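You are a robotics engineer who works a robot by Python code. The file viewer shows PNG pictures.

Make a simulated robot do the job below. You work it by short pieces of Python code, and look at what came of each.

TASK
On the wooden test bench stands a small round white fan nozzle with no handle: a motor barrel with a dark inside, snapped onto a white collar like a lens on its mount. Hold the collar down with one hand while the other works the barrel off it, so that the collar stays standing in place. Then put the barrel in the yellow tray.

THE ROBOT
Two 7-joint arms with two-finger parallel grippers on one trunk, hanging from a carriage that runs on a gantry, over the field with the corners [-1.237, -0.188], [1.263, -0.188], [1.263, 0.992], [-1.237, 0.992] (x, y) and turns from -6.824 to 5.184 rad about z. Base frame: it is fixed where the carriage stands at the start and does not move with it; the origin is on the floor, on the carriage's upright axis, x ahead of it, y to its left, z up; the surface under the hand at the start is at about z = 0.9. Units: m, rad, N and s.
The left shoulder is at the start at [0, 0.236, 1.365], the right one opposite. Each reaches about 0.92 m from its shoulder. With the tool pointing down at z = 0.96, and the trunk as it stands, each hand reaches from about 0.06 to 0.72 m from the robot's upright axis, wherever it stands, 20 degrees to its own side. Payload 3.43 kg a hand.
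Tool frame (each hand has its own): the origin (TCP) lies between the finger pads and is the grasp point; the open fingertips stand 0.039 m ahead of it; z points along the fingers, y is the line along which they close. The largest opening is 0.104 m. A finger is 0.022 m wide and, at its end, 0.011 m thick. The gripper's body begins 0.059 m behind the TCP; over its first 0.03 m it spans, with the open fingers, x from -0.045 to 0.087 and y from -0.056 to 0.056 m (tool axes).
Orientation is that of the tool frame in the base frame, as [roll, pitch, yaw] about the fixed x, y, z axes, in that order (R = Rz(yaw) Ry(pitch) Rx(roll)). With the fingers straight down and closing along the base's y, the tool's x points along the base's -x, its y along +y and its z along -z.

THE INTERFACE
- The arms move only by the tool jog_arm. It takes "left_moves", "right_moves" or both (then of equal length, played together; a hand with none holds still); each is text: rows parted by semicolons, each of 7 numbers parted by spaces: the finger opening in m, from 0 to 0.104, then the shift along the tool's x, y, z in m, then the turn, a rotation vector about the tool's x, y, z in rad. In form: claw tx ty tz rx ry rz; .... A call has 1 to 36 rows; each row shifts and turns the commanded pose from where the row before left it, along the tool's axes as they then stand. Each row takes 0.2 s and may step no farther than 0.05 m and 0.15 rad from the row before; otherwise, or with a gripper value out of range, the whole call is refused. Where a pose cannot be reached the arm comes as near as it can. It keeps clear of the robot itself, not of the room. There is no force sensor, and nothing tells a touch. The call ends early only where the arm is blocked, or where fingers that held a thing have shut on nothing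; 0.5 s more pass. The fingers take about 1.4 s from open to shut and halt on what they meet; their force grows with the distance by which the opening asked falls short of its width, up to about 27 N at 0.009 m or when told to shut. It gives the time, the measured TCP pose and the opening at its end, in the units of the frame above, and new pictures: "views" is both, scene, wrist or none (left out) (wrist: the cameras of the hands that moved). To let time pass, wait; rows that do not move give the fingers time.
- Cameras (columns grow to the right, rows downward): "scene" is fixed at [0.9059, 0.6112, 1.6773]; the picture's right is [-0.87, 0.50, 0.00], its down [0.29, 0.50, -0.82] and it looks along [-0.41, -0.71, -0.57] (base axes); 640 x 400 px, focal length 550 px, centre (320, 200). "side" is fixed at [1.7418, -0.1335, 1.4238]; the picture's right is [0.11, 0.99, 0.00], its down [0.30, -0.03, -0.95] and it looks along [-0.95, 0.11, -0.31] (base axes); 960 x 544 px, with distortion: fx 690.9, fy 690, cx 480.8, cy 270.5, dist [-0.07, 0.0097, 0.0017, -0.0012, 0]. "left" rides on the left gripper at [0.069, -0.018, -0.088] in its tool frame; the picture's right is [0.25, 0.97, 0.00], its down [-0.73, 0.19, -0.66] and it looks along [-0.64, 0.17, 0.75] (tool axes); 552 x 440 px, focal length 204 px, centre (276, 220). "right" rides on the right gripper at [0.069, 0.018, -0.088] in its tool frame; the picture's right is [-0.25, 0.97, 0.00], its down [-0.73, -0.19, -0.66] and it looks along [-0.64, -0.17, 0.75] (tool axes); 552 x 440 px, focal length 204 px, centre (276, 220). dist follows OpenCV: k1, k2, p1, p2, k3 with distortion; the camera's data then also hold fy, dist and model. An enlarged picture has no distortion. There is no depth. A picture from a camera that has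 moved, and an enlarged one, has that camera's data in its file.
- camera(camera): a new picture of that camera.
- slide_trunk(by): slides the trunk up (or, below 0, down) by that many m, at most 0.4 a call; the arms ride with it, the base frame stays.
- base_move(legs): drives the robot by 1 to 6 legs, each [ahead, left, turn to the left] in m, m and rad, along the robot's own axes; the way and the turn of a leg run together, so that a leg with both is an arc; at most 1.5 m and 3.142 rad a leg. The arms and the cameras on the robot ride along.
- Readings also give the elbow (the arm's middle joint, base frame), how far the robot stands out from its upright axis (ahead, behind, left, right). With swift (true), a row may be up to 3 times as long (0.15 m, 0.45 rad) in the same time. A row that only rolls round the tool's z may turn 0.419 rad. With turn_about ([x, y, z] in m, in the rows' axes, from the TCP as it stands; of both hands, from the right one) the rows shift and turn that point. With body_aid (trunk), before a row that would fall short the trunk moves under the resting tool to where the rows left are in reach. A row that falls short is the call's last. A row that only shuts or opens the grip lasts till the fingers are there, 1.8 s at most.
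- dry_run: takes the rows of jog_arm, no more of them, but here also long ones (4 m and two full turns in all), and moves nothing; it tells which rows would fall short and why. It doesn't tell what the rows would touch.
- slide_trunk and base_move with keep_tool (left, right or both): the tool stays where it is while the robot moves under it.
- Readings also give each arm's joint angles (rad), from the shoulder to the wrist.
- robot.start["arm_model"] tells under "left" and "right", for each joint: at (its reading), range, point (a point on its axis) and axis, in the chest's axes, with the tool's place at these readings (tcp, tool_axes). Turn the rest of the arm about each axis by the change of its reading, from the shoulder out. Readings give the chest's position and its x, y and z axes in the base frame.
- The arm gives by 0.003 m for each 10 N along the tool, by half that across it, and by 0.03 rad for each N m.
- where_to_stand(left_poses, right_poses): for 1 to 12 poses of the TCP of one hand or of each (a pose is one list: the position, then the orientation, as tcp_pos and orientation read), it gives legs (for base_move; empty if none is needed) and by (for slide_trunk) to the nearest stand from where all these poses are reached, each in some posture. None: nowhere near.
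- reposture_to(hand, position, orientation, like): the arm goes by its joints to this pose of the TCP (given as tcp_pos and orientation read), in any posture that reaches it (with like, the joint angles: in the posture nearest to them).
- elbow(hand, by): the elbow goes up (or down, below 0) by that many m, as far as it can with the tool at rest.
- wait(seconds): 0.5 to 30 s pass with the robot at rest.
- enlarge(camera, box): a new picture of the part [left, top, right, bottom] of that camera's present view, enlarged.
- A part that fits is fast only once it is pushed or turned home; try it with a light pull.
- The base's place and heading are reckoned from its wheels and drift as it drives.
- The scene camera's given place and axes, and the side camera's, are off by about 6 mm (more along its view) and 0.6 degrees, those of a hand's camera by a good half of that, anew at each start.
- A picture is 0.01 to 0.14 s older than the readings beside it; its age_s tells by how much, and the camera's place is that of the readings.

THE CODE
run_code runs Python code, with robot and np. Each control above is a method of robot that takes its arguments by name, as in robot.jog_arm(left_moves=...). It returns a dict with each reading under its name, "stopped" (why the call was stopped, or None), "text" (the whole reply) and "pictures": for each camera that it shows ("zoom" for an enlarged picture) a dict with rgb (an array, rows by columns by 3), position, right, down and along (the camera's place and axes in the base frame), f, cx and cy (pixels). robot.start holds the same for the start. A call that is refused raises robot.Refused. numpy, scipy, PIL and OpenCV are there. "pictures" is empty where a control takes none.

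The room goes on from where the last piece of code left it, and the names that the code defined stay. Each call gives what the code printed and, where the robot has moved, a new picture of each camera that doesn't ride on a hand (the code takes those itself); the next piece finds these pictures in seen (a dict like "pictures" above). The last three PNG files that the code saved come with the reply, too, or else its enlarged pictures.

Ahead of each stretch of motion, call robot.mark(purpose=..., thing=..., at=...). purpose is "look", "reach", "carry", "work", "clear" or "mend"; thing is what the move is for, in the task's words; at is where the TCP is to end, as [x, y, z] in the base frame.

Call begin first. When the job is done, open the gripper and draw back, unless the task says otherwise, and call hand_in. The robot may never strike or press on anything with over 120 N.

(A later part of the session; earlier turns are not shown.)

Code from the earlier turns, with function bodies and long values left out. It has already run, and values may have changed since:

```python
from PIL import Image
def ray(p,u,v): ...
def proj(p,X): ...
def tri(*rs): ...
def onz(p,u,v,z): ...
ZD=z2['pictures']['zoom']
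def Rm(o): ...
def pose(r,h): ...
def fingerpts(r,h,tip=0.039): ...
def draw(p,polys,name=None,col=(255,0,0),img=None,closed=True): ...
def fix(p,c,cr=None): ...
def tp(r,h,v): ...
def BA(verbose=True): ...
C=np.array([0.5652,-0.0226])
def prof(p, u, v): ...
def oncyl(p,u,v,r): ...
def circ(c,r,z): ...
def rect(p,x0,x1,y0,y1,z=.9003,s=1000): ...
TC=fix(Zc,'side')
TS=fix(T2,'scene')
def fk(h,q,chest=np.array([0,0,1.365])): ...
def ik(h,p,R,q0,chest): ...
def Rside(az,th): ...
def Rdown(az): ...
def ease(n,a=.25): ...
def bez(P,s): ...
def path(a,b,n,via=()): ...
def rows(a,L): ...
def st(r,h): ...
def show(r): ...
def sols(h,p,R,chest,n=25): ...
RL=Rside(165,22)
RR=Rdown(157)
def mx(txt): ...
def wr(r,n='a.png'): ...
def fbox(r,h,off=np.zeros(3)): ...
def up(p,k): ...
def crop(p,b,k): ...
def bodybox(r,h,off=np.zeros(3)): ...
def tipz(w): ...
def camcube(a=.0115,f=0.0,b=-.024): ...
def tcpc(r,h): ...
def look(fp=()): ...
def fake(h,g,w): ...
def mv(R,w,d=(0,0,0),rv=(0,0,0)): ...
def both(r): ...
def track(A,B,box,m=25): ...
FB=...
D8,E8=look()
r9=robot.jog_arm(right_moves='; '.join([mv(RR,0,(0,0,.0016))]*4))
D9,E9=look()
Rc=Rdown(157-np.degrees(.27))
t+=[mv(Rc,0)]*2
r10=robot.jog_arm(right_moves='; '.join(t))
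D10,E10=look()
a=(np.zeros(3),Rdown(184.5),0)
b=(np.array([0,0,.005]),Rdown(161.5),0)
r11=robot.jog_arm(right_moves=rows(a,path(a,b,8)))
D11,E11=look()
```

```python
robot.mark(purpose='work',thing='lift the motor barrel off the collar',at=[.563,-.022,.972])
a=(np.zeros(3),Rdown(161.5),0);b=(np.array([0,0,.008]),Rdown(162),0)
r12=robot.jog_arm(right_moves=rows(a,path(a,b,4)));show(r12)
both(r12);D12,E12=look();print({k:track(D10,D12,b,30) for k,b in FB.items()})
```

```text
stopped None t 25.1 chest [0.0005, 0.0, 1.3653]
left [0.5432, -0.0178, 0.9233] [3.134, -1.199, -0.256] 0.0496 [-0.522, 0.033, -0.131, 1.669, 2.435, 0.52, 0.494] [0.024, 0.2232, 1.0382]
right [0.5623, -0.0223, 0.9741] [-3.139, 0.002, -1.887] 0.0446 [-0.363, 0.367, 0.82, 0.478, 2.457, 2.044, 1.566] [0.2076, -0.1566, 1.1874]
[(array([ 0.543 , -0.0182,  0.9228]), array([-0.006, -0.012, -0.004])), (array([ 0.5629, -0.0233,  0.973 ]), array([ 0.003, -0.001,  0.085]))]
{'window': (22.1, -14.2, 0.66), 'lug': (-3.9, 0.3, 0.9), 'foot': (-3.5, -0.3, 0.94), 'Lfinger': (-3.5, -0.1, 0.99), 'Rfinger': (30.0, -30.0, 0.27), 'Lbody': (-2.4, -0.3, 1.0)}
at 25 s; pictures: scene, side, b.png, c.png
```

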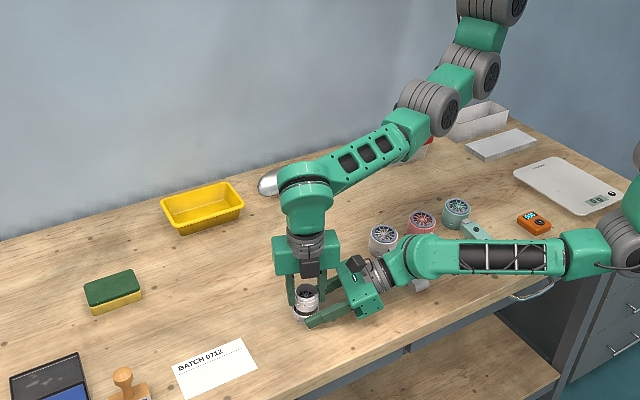

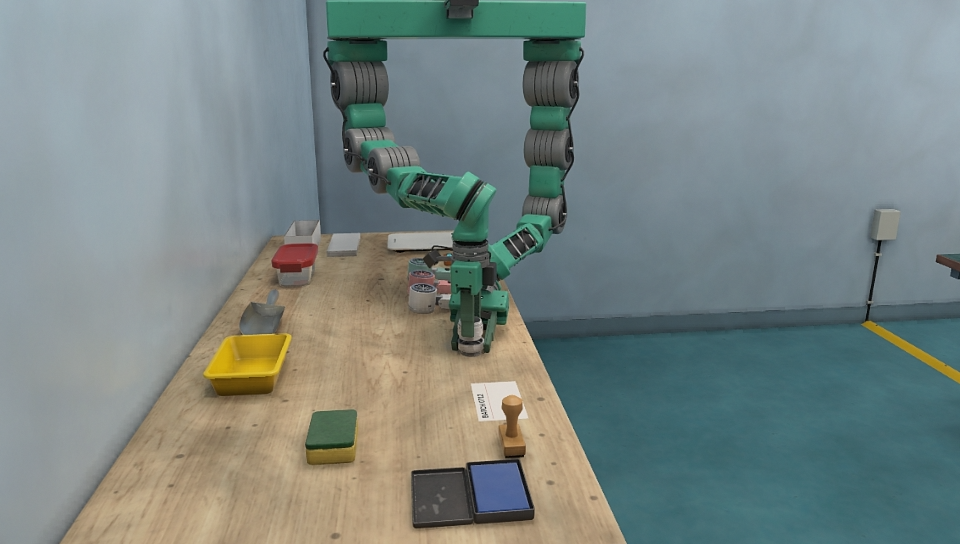

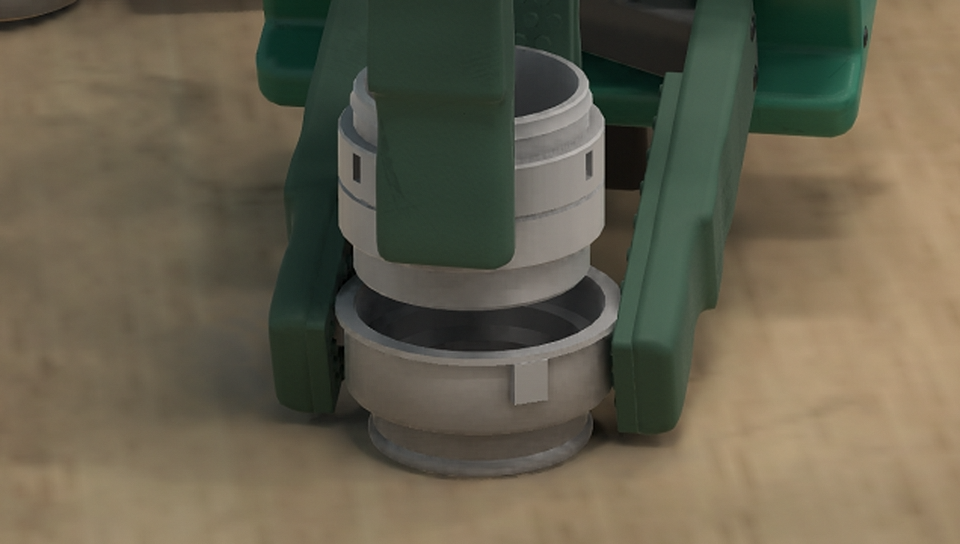

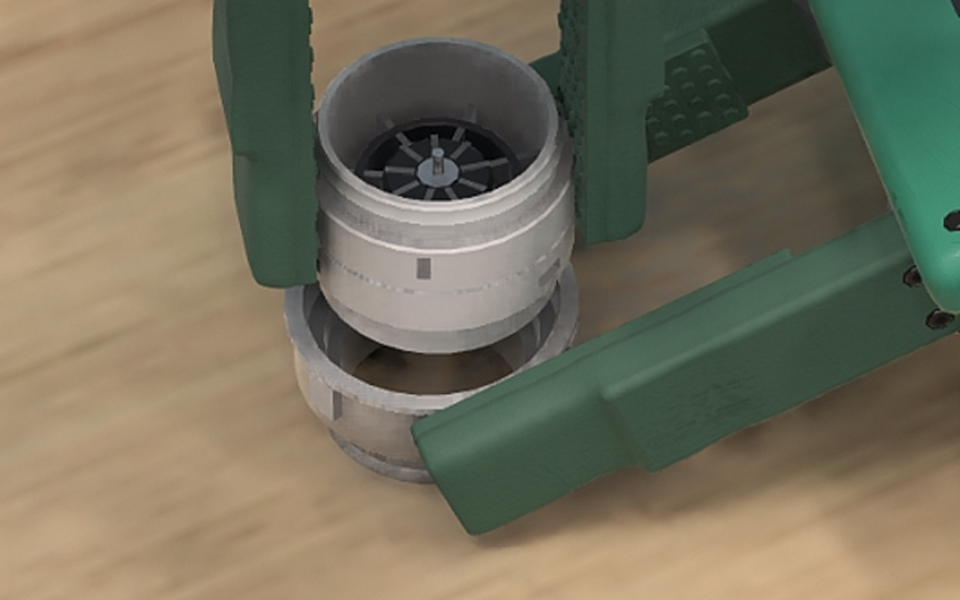

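```python
A=fix(D12,'side');B=fix(E12,'scene')
top=tri(ray(A,470,83),ray(B,438,119));print('top',top)
Cs=C.copy();C=top[0][:2];print('skirt',oncyl(A,472,310,.0203),oncyl(B,443,353,.0203));C=Cs
print('floor',tri(ray(TC,398,266),ray(TS,440,160)))
pR=np.array([.5627,-.0228,.9735]);Rn=Rdown(162)
TR=np.array([.6245-.0015,-.4065,.956])
a=(pR,Rn,0);b=(TR,Rdown(178),0)
pc=path(a,b,22,via=[pR+[0,0,.085],pR+[.01,-.04,.085],TR+[0,.02,.13],TR+[0,0,.13]])
print(np.array([p for p,_,_ in pc]).round(3),mx(rows(a,pc)))
print(robot.dry_run(right_moves=rows(a,pc+[(TR-[0,0,.015],b[1],0)]))['text'])
```

```text
top (array([ 0.52521984, -0.01690537,  0.94583778]), [np.float64(0.005071856810708181), np.float64(0.005071856810708065)])
skirt (np.float64(-14.6), np.float64(0.915)) (np.float64(66.4), np.float64(0.8738))
floor (array([ 0.55828737, -0.44700532,  0.90569031]), [np.float64(0.0006205103577296222), np.float64(0.0006205103577295754)])
[[ 0.563 -0.023  0.976]
 [ 0.563 -0.023  0.982]
 [ 0.563 -0.024  0.993]
 [ 0.564 -0.027  1.005]
 [ 0.565 -0.035  1.018]
 [ 0.568 -0.051  1.032]
 [ 0.572 -0.075  1.042]
 [ 0.577 -0.105  1.051]
 [ 0.583 -0.141  1.057]
 [ 0.589 -0.18   1.062]
 [ 0.596 -0.221  1.066]
 [ 0.602 -0.262  1.067]
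 [ 0.608 -0.3    1.066]
 [ 0.613 -0.334  1.061]
 [ 0.617 -0.362  1.054]
 [ 0.62  -0.383  1.041]
 [ 0.622 -0.397  1.023]
 [ 0.623 -0.403  1.004]
 [ 0.623 -0.406  0.985]
 [ 0.623 -0.406  0.97 ]
 [ 0.623 -0.406  0.96 ]
 [ 0.623 -0.406  0.956]] (np.float64(0.041677283980605065), np.float64(0.01688))
every row is in reach
at 25 s; pictures: scene, side
```

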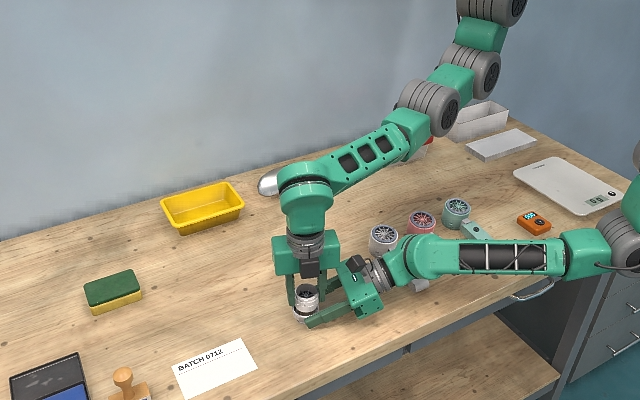

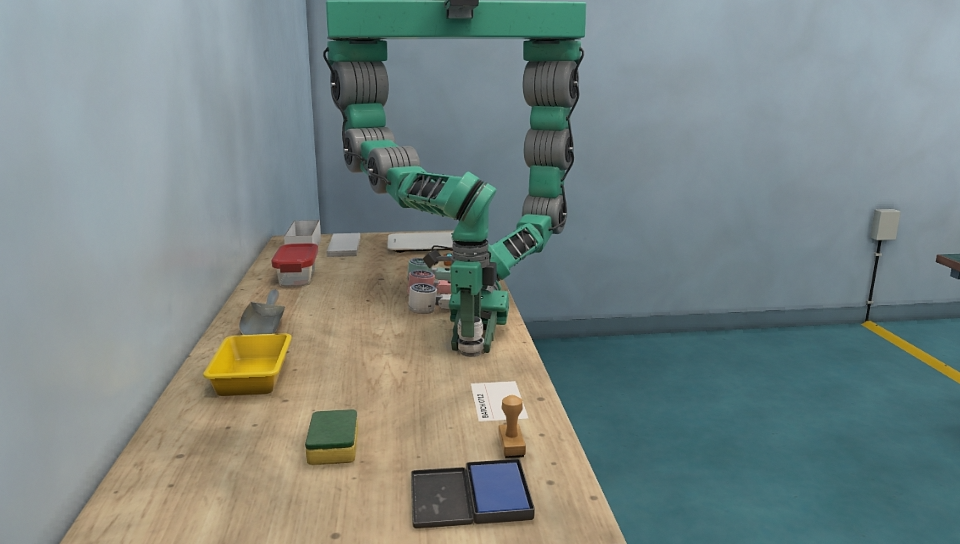

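```python
B=up(fix(E12,'scene'),1.5)
top=tri(ray(A,471,88),ray(B,438,119));print('top',top)
Cs=C.copy();C=top[0][:2];print('skirt',oncyl(A,472,310,.0203),oncyl(B,443,353,.0203));C=Cs
```

```text
top (array([ 0.56342638, -0.02395836,  0.9644985 ]), [np.float64(0.0004839528279381366), np.float64(0.00048395282793803476)])
skirt (np.float64(-4.8), np.float64(0.9315)) (np.float64(63.0), np.float64(0.9312))
at 25 s; pictures: none, as the robot has not moved
```

```python
TR=np.array([.6235,-.4060,.950])
a=(pR,Rn,0);b=(TR,Rdown(178),0)
pc=path(a,b,22,via=[pR+[0,0,.085],pR+[.01,-.04,.085],TR+[0,.02,.12],TR+[0,0,.12]])
robot.mark(purpose='carry',thing='motor barrel to the yellow tray',at=[.6235,-.406,.945])
r13=robot.jog_arm(right_moves=rows(a,pc));show(r13)
both(r13);wr(r13)
D13=robot.enlarge(camera='side',box=[190,320,310,400])['pictures']['zoom'];E13=robot.enlarge(camera='scene',box=[150,172,258,240])['pictures']['zoom']
Image.fromarray(D13['rgb']).save('b.png');Image.fromarray(up(E13,1.5)['rgb']).save('c.png')
```

```text
stopped None t 29.9 chest [0.0003, -0.0004, 1.3629]
left [0.5433, -0.0174, 0.9233] [3.134, -1.199, -0.254] 0.0496 [-0.522, 0.033, -0.133, 1.676, 2.438, 0.527, 0.487] [0.0243, 0.222, 1.036]
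right [0.6237, -0.406, 0.9496] [3.14, -0.002, -1.605] 0.0446 [0.265, 0.717, 0.51, 0.29, 2.562, 1.834, 0.761] [0.2612, -0.3061, 1.2232]
[(array([ 0.5431, -0.0178,  0.9228]), array([-0.006, -0.012, -0.003])), (array([ 0.6238, -0.4061,  0.9501]), array([-0.002,  0.   ,  0.368]))]
at 30 s; pictures: scene, side, a.png, b.png, c.png
```

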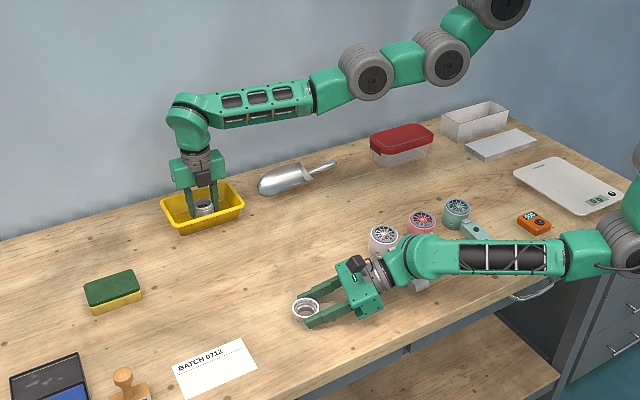

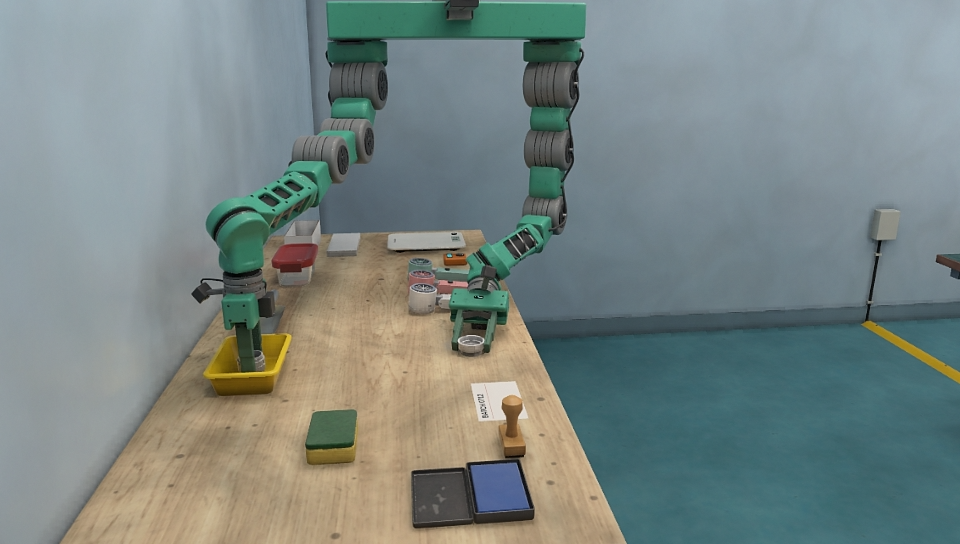

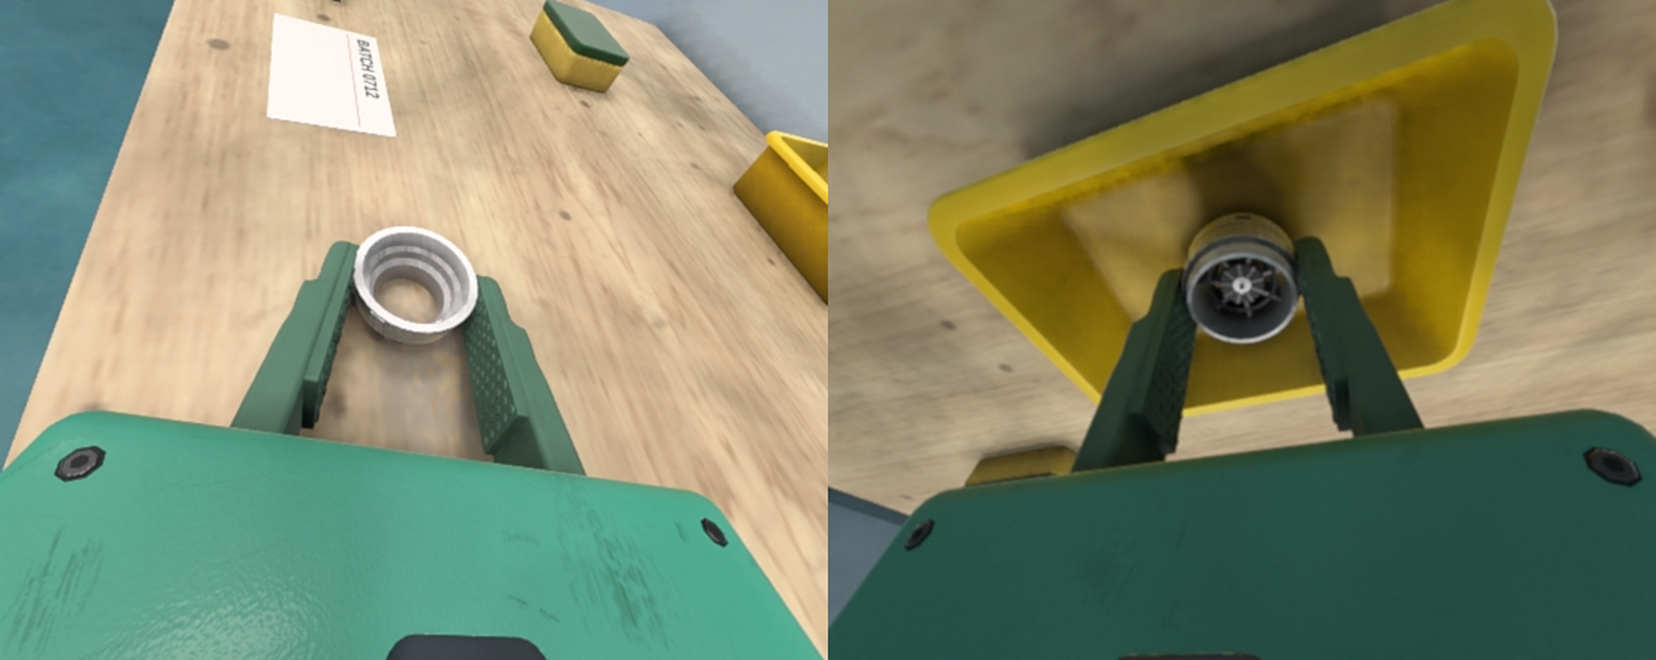

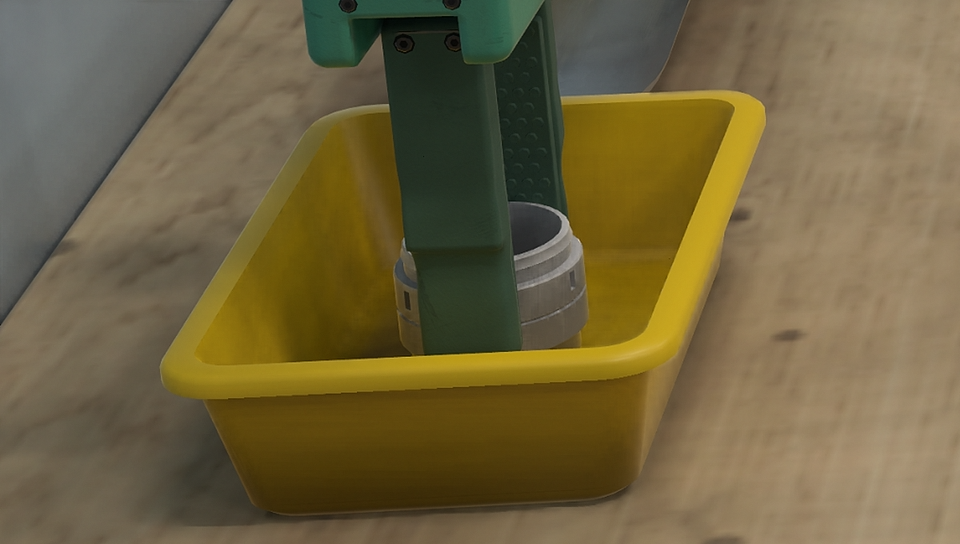

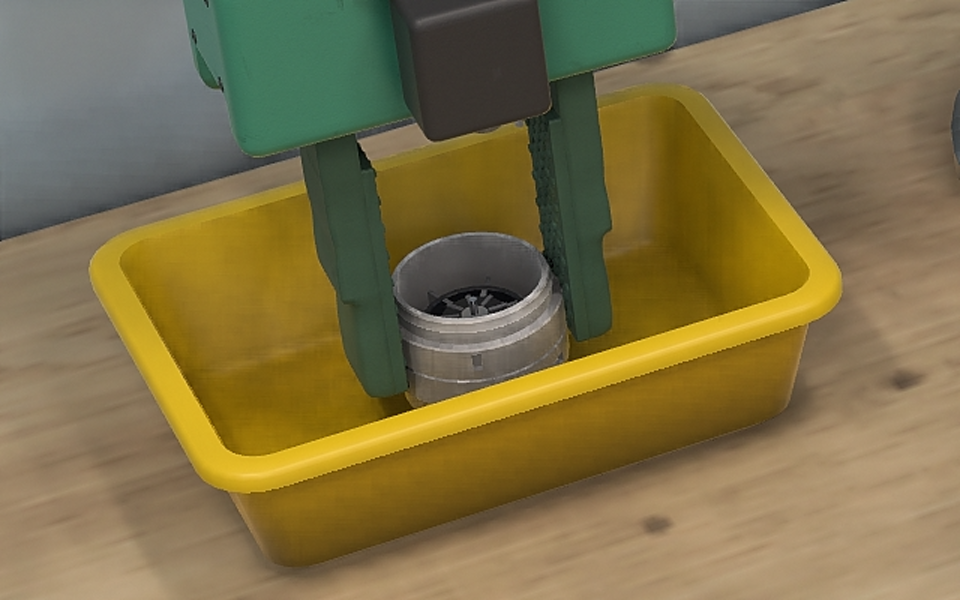

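```python
Rt=Rdown(178)
robot.mark(purpose='carry',thing='motor barrel to the yellow tray',at=[.6235,-.406,.944])
r14=robot.jog_arm(left_moves='; '.join([mv(RL,0,(0,0,.001))]*3),right_moves='; '.join(mv(Rt,0,(0,0,-d)) for d in(.0028,.0025,.0015)));show(r14)
both(r14)
D14=robot.enlarge(camera='side',box=[190,320,310,400])['pictures']['zoom']
print(track(D13,D14,(520,205,590,300)),D14['f']/1.22*.9/1000,'px/mm')
```

```text
stopped None t 30.8 chest [0.0003, -0.0005, 1.3629]
left [0.5434, -0.0175, 0.9235] [3.138, -1.193, -0.259] 0.0496 [-0.522, 0.033, -0.129, 1.677, 2.445, 0.538, 0.473] [0.0254, 0.2226, 1.0343]
right [0.625, -0.4062, 0.9461] [-3.141, -0.002, -1.605] 0.0446 [0.265, 0.735, 0.485, 0.286, 2.569, 1.817, 0.768] [0.2627, -0.3047, 1.2228]
[(array([ 0.5427, -0.0175,  0.9231]), array([-0.002, -0.005,  0.001])), (array([ 0.6234, -0.4063,  0.9448]), array([-0.002,  0.001,  0.369]))]
(-0.4, 16.1, 0.97) 3.402737704918033 px/mm
at 31 s; pictures: scene, side, 106_zoom.png
```

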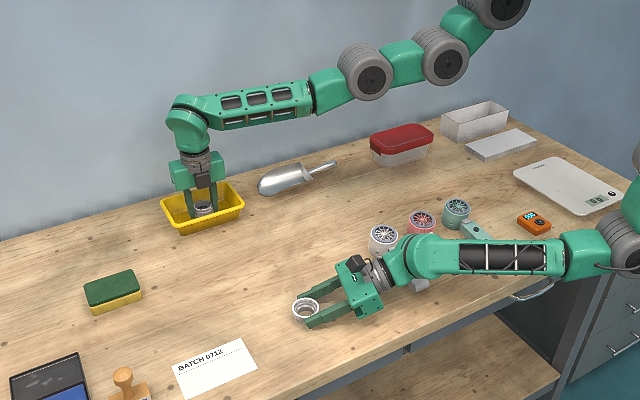

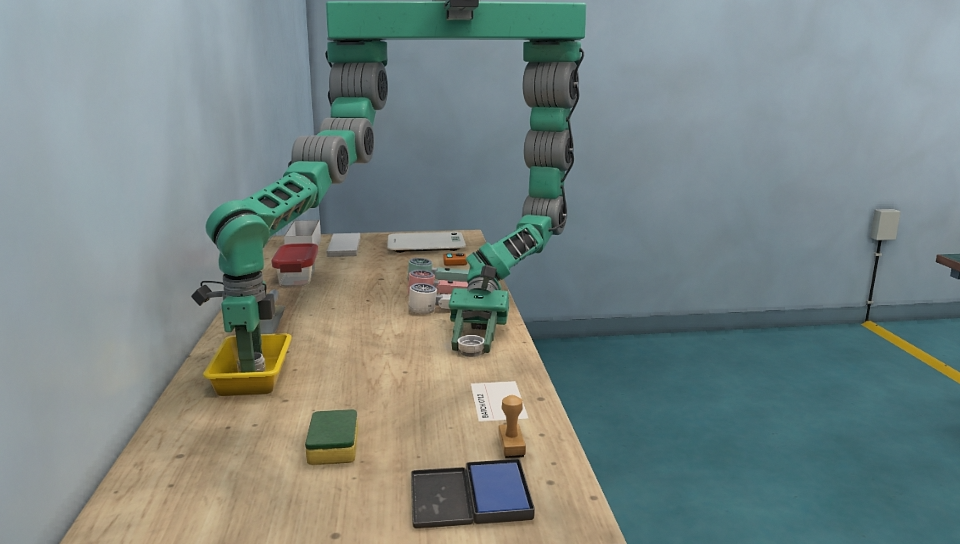

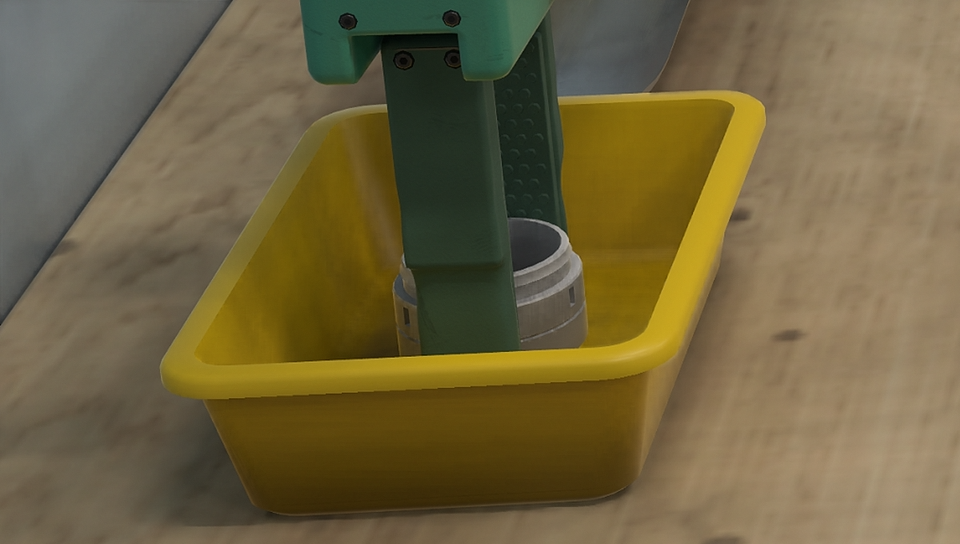

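```python
robot.mark(purpose='clear',thing='motor barrel and white collar',at=[.60,-.385,1.09])
O=np.zeros(3)
a1=(O,RL,.064);l=path(a1,(np.array([-.065,.018,.11]),RL,.064),10,via=[np.array([-.025,.007,.035])])
a2=(O,Rt,.062);r=path(a2,(np.array([-.022,.02,.145]),Rt,.062),10,via=[np.array([0,0,.07]),np.array([0,0,.11])])
r15=robot.jog_arm(left_moves=mv(RL,.064)+'; '+rows(a1,l),right_moves=mv(Rt,.062)+'; '+rows(a2,r));show(r15)
both(r15);wr(r15)
D15=robot.enlarge(camera='side',box=[426,312,516,363])['pictures']['zoom'];E15=robot.enlarge(camera='scene',box=[150,172,258,240])['pictures']['zoom']
Image.fromarray(D15['rgb']).save('b.png');Image.fromarray(up(E15,1.5)['rgb']).save('c.png')
print('collar lug shift px',track(ZD,D15,(505,362,556,410)))
```

```text
stopped None t 34.0 chest [-0.0008, 0.0002, 1.3636]
left [0.4767, 0.0005, 1.0325] [3.136, -1.19, -0.255] 0.0634 [-0.572, -0.216, -0.007, 2.082, 2.482, 0.855, 0.229] [-0.0299, 0.2529, 1.0381]
right [0.6022, -0.3852, 1.0872] [-3.141, -0.002, -1.605] 0.0614 [0.244, 0.522, 0.944, 0.36, 2.3, 2.299, 0.52] [0.2399, -0.2943, 1.2455]
[(array([0.4766, 0.0018, 1.0328]), array([-0.003, -0.007,  0.   ])), (array([ 0.6015, -0.3862,  1.0866]), array([-0.001,  0.   ,  0.37 ]))]
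collar lug shift px (2.9, 1.5, 0.97)
at 34 s; pictures: scene, side, a.png, b.png, c.png
```

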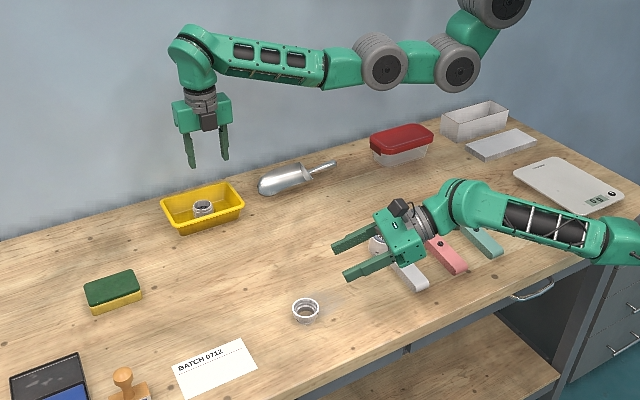

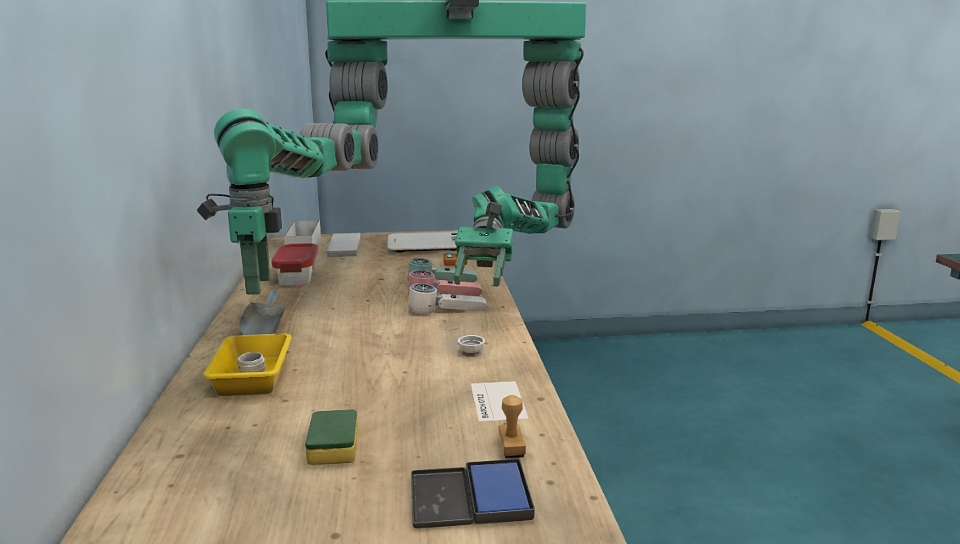

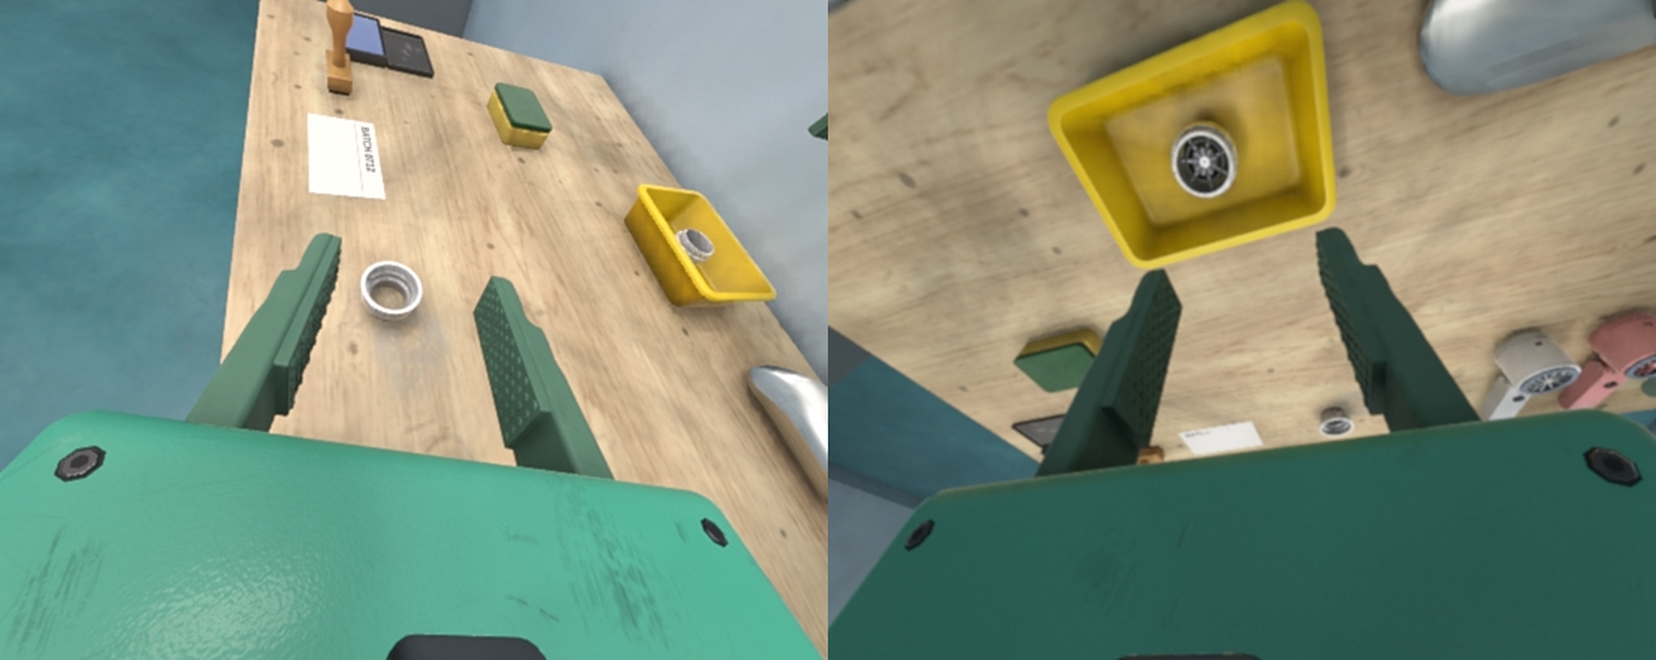

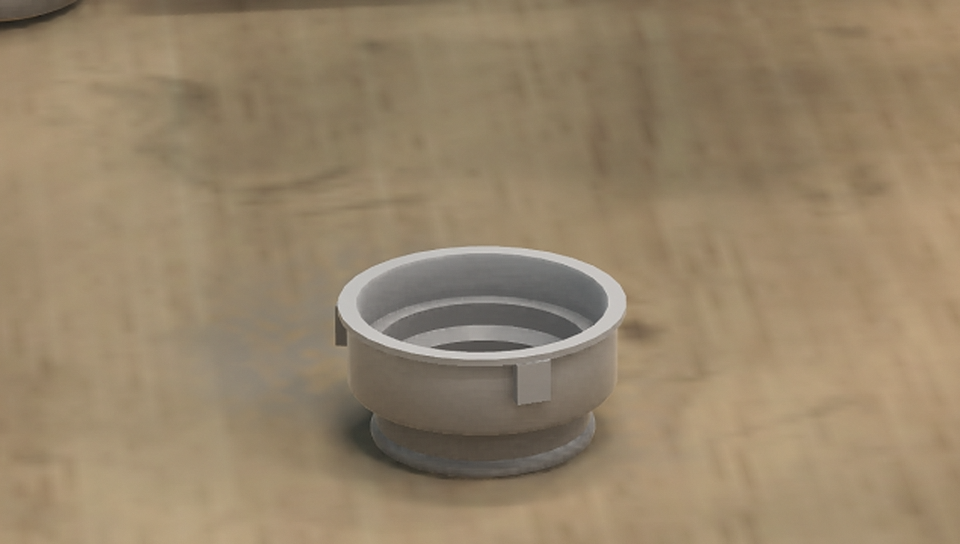

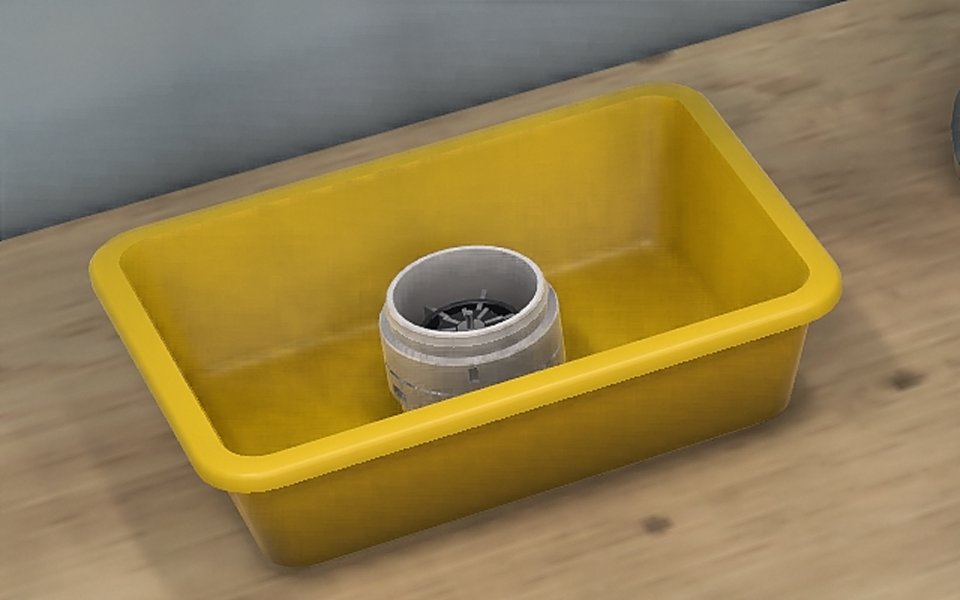

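Request:
hand_in()

```text
Handed in.
```

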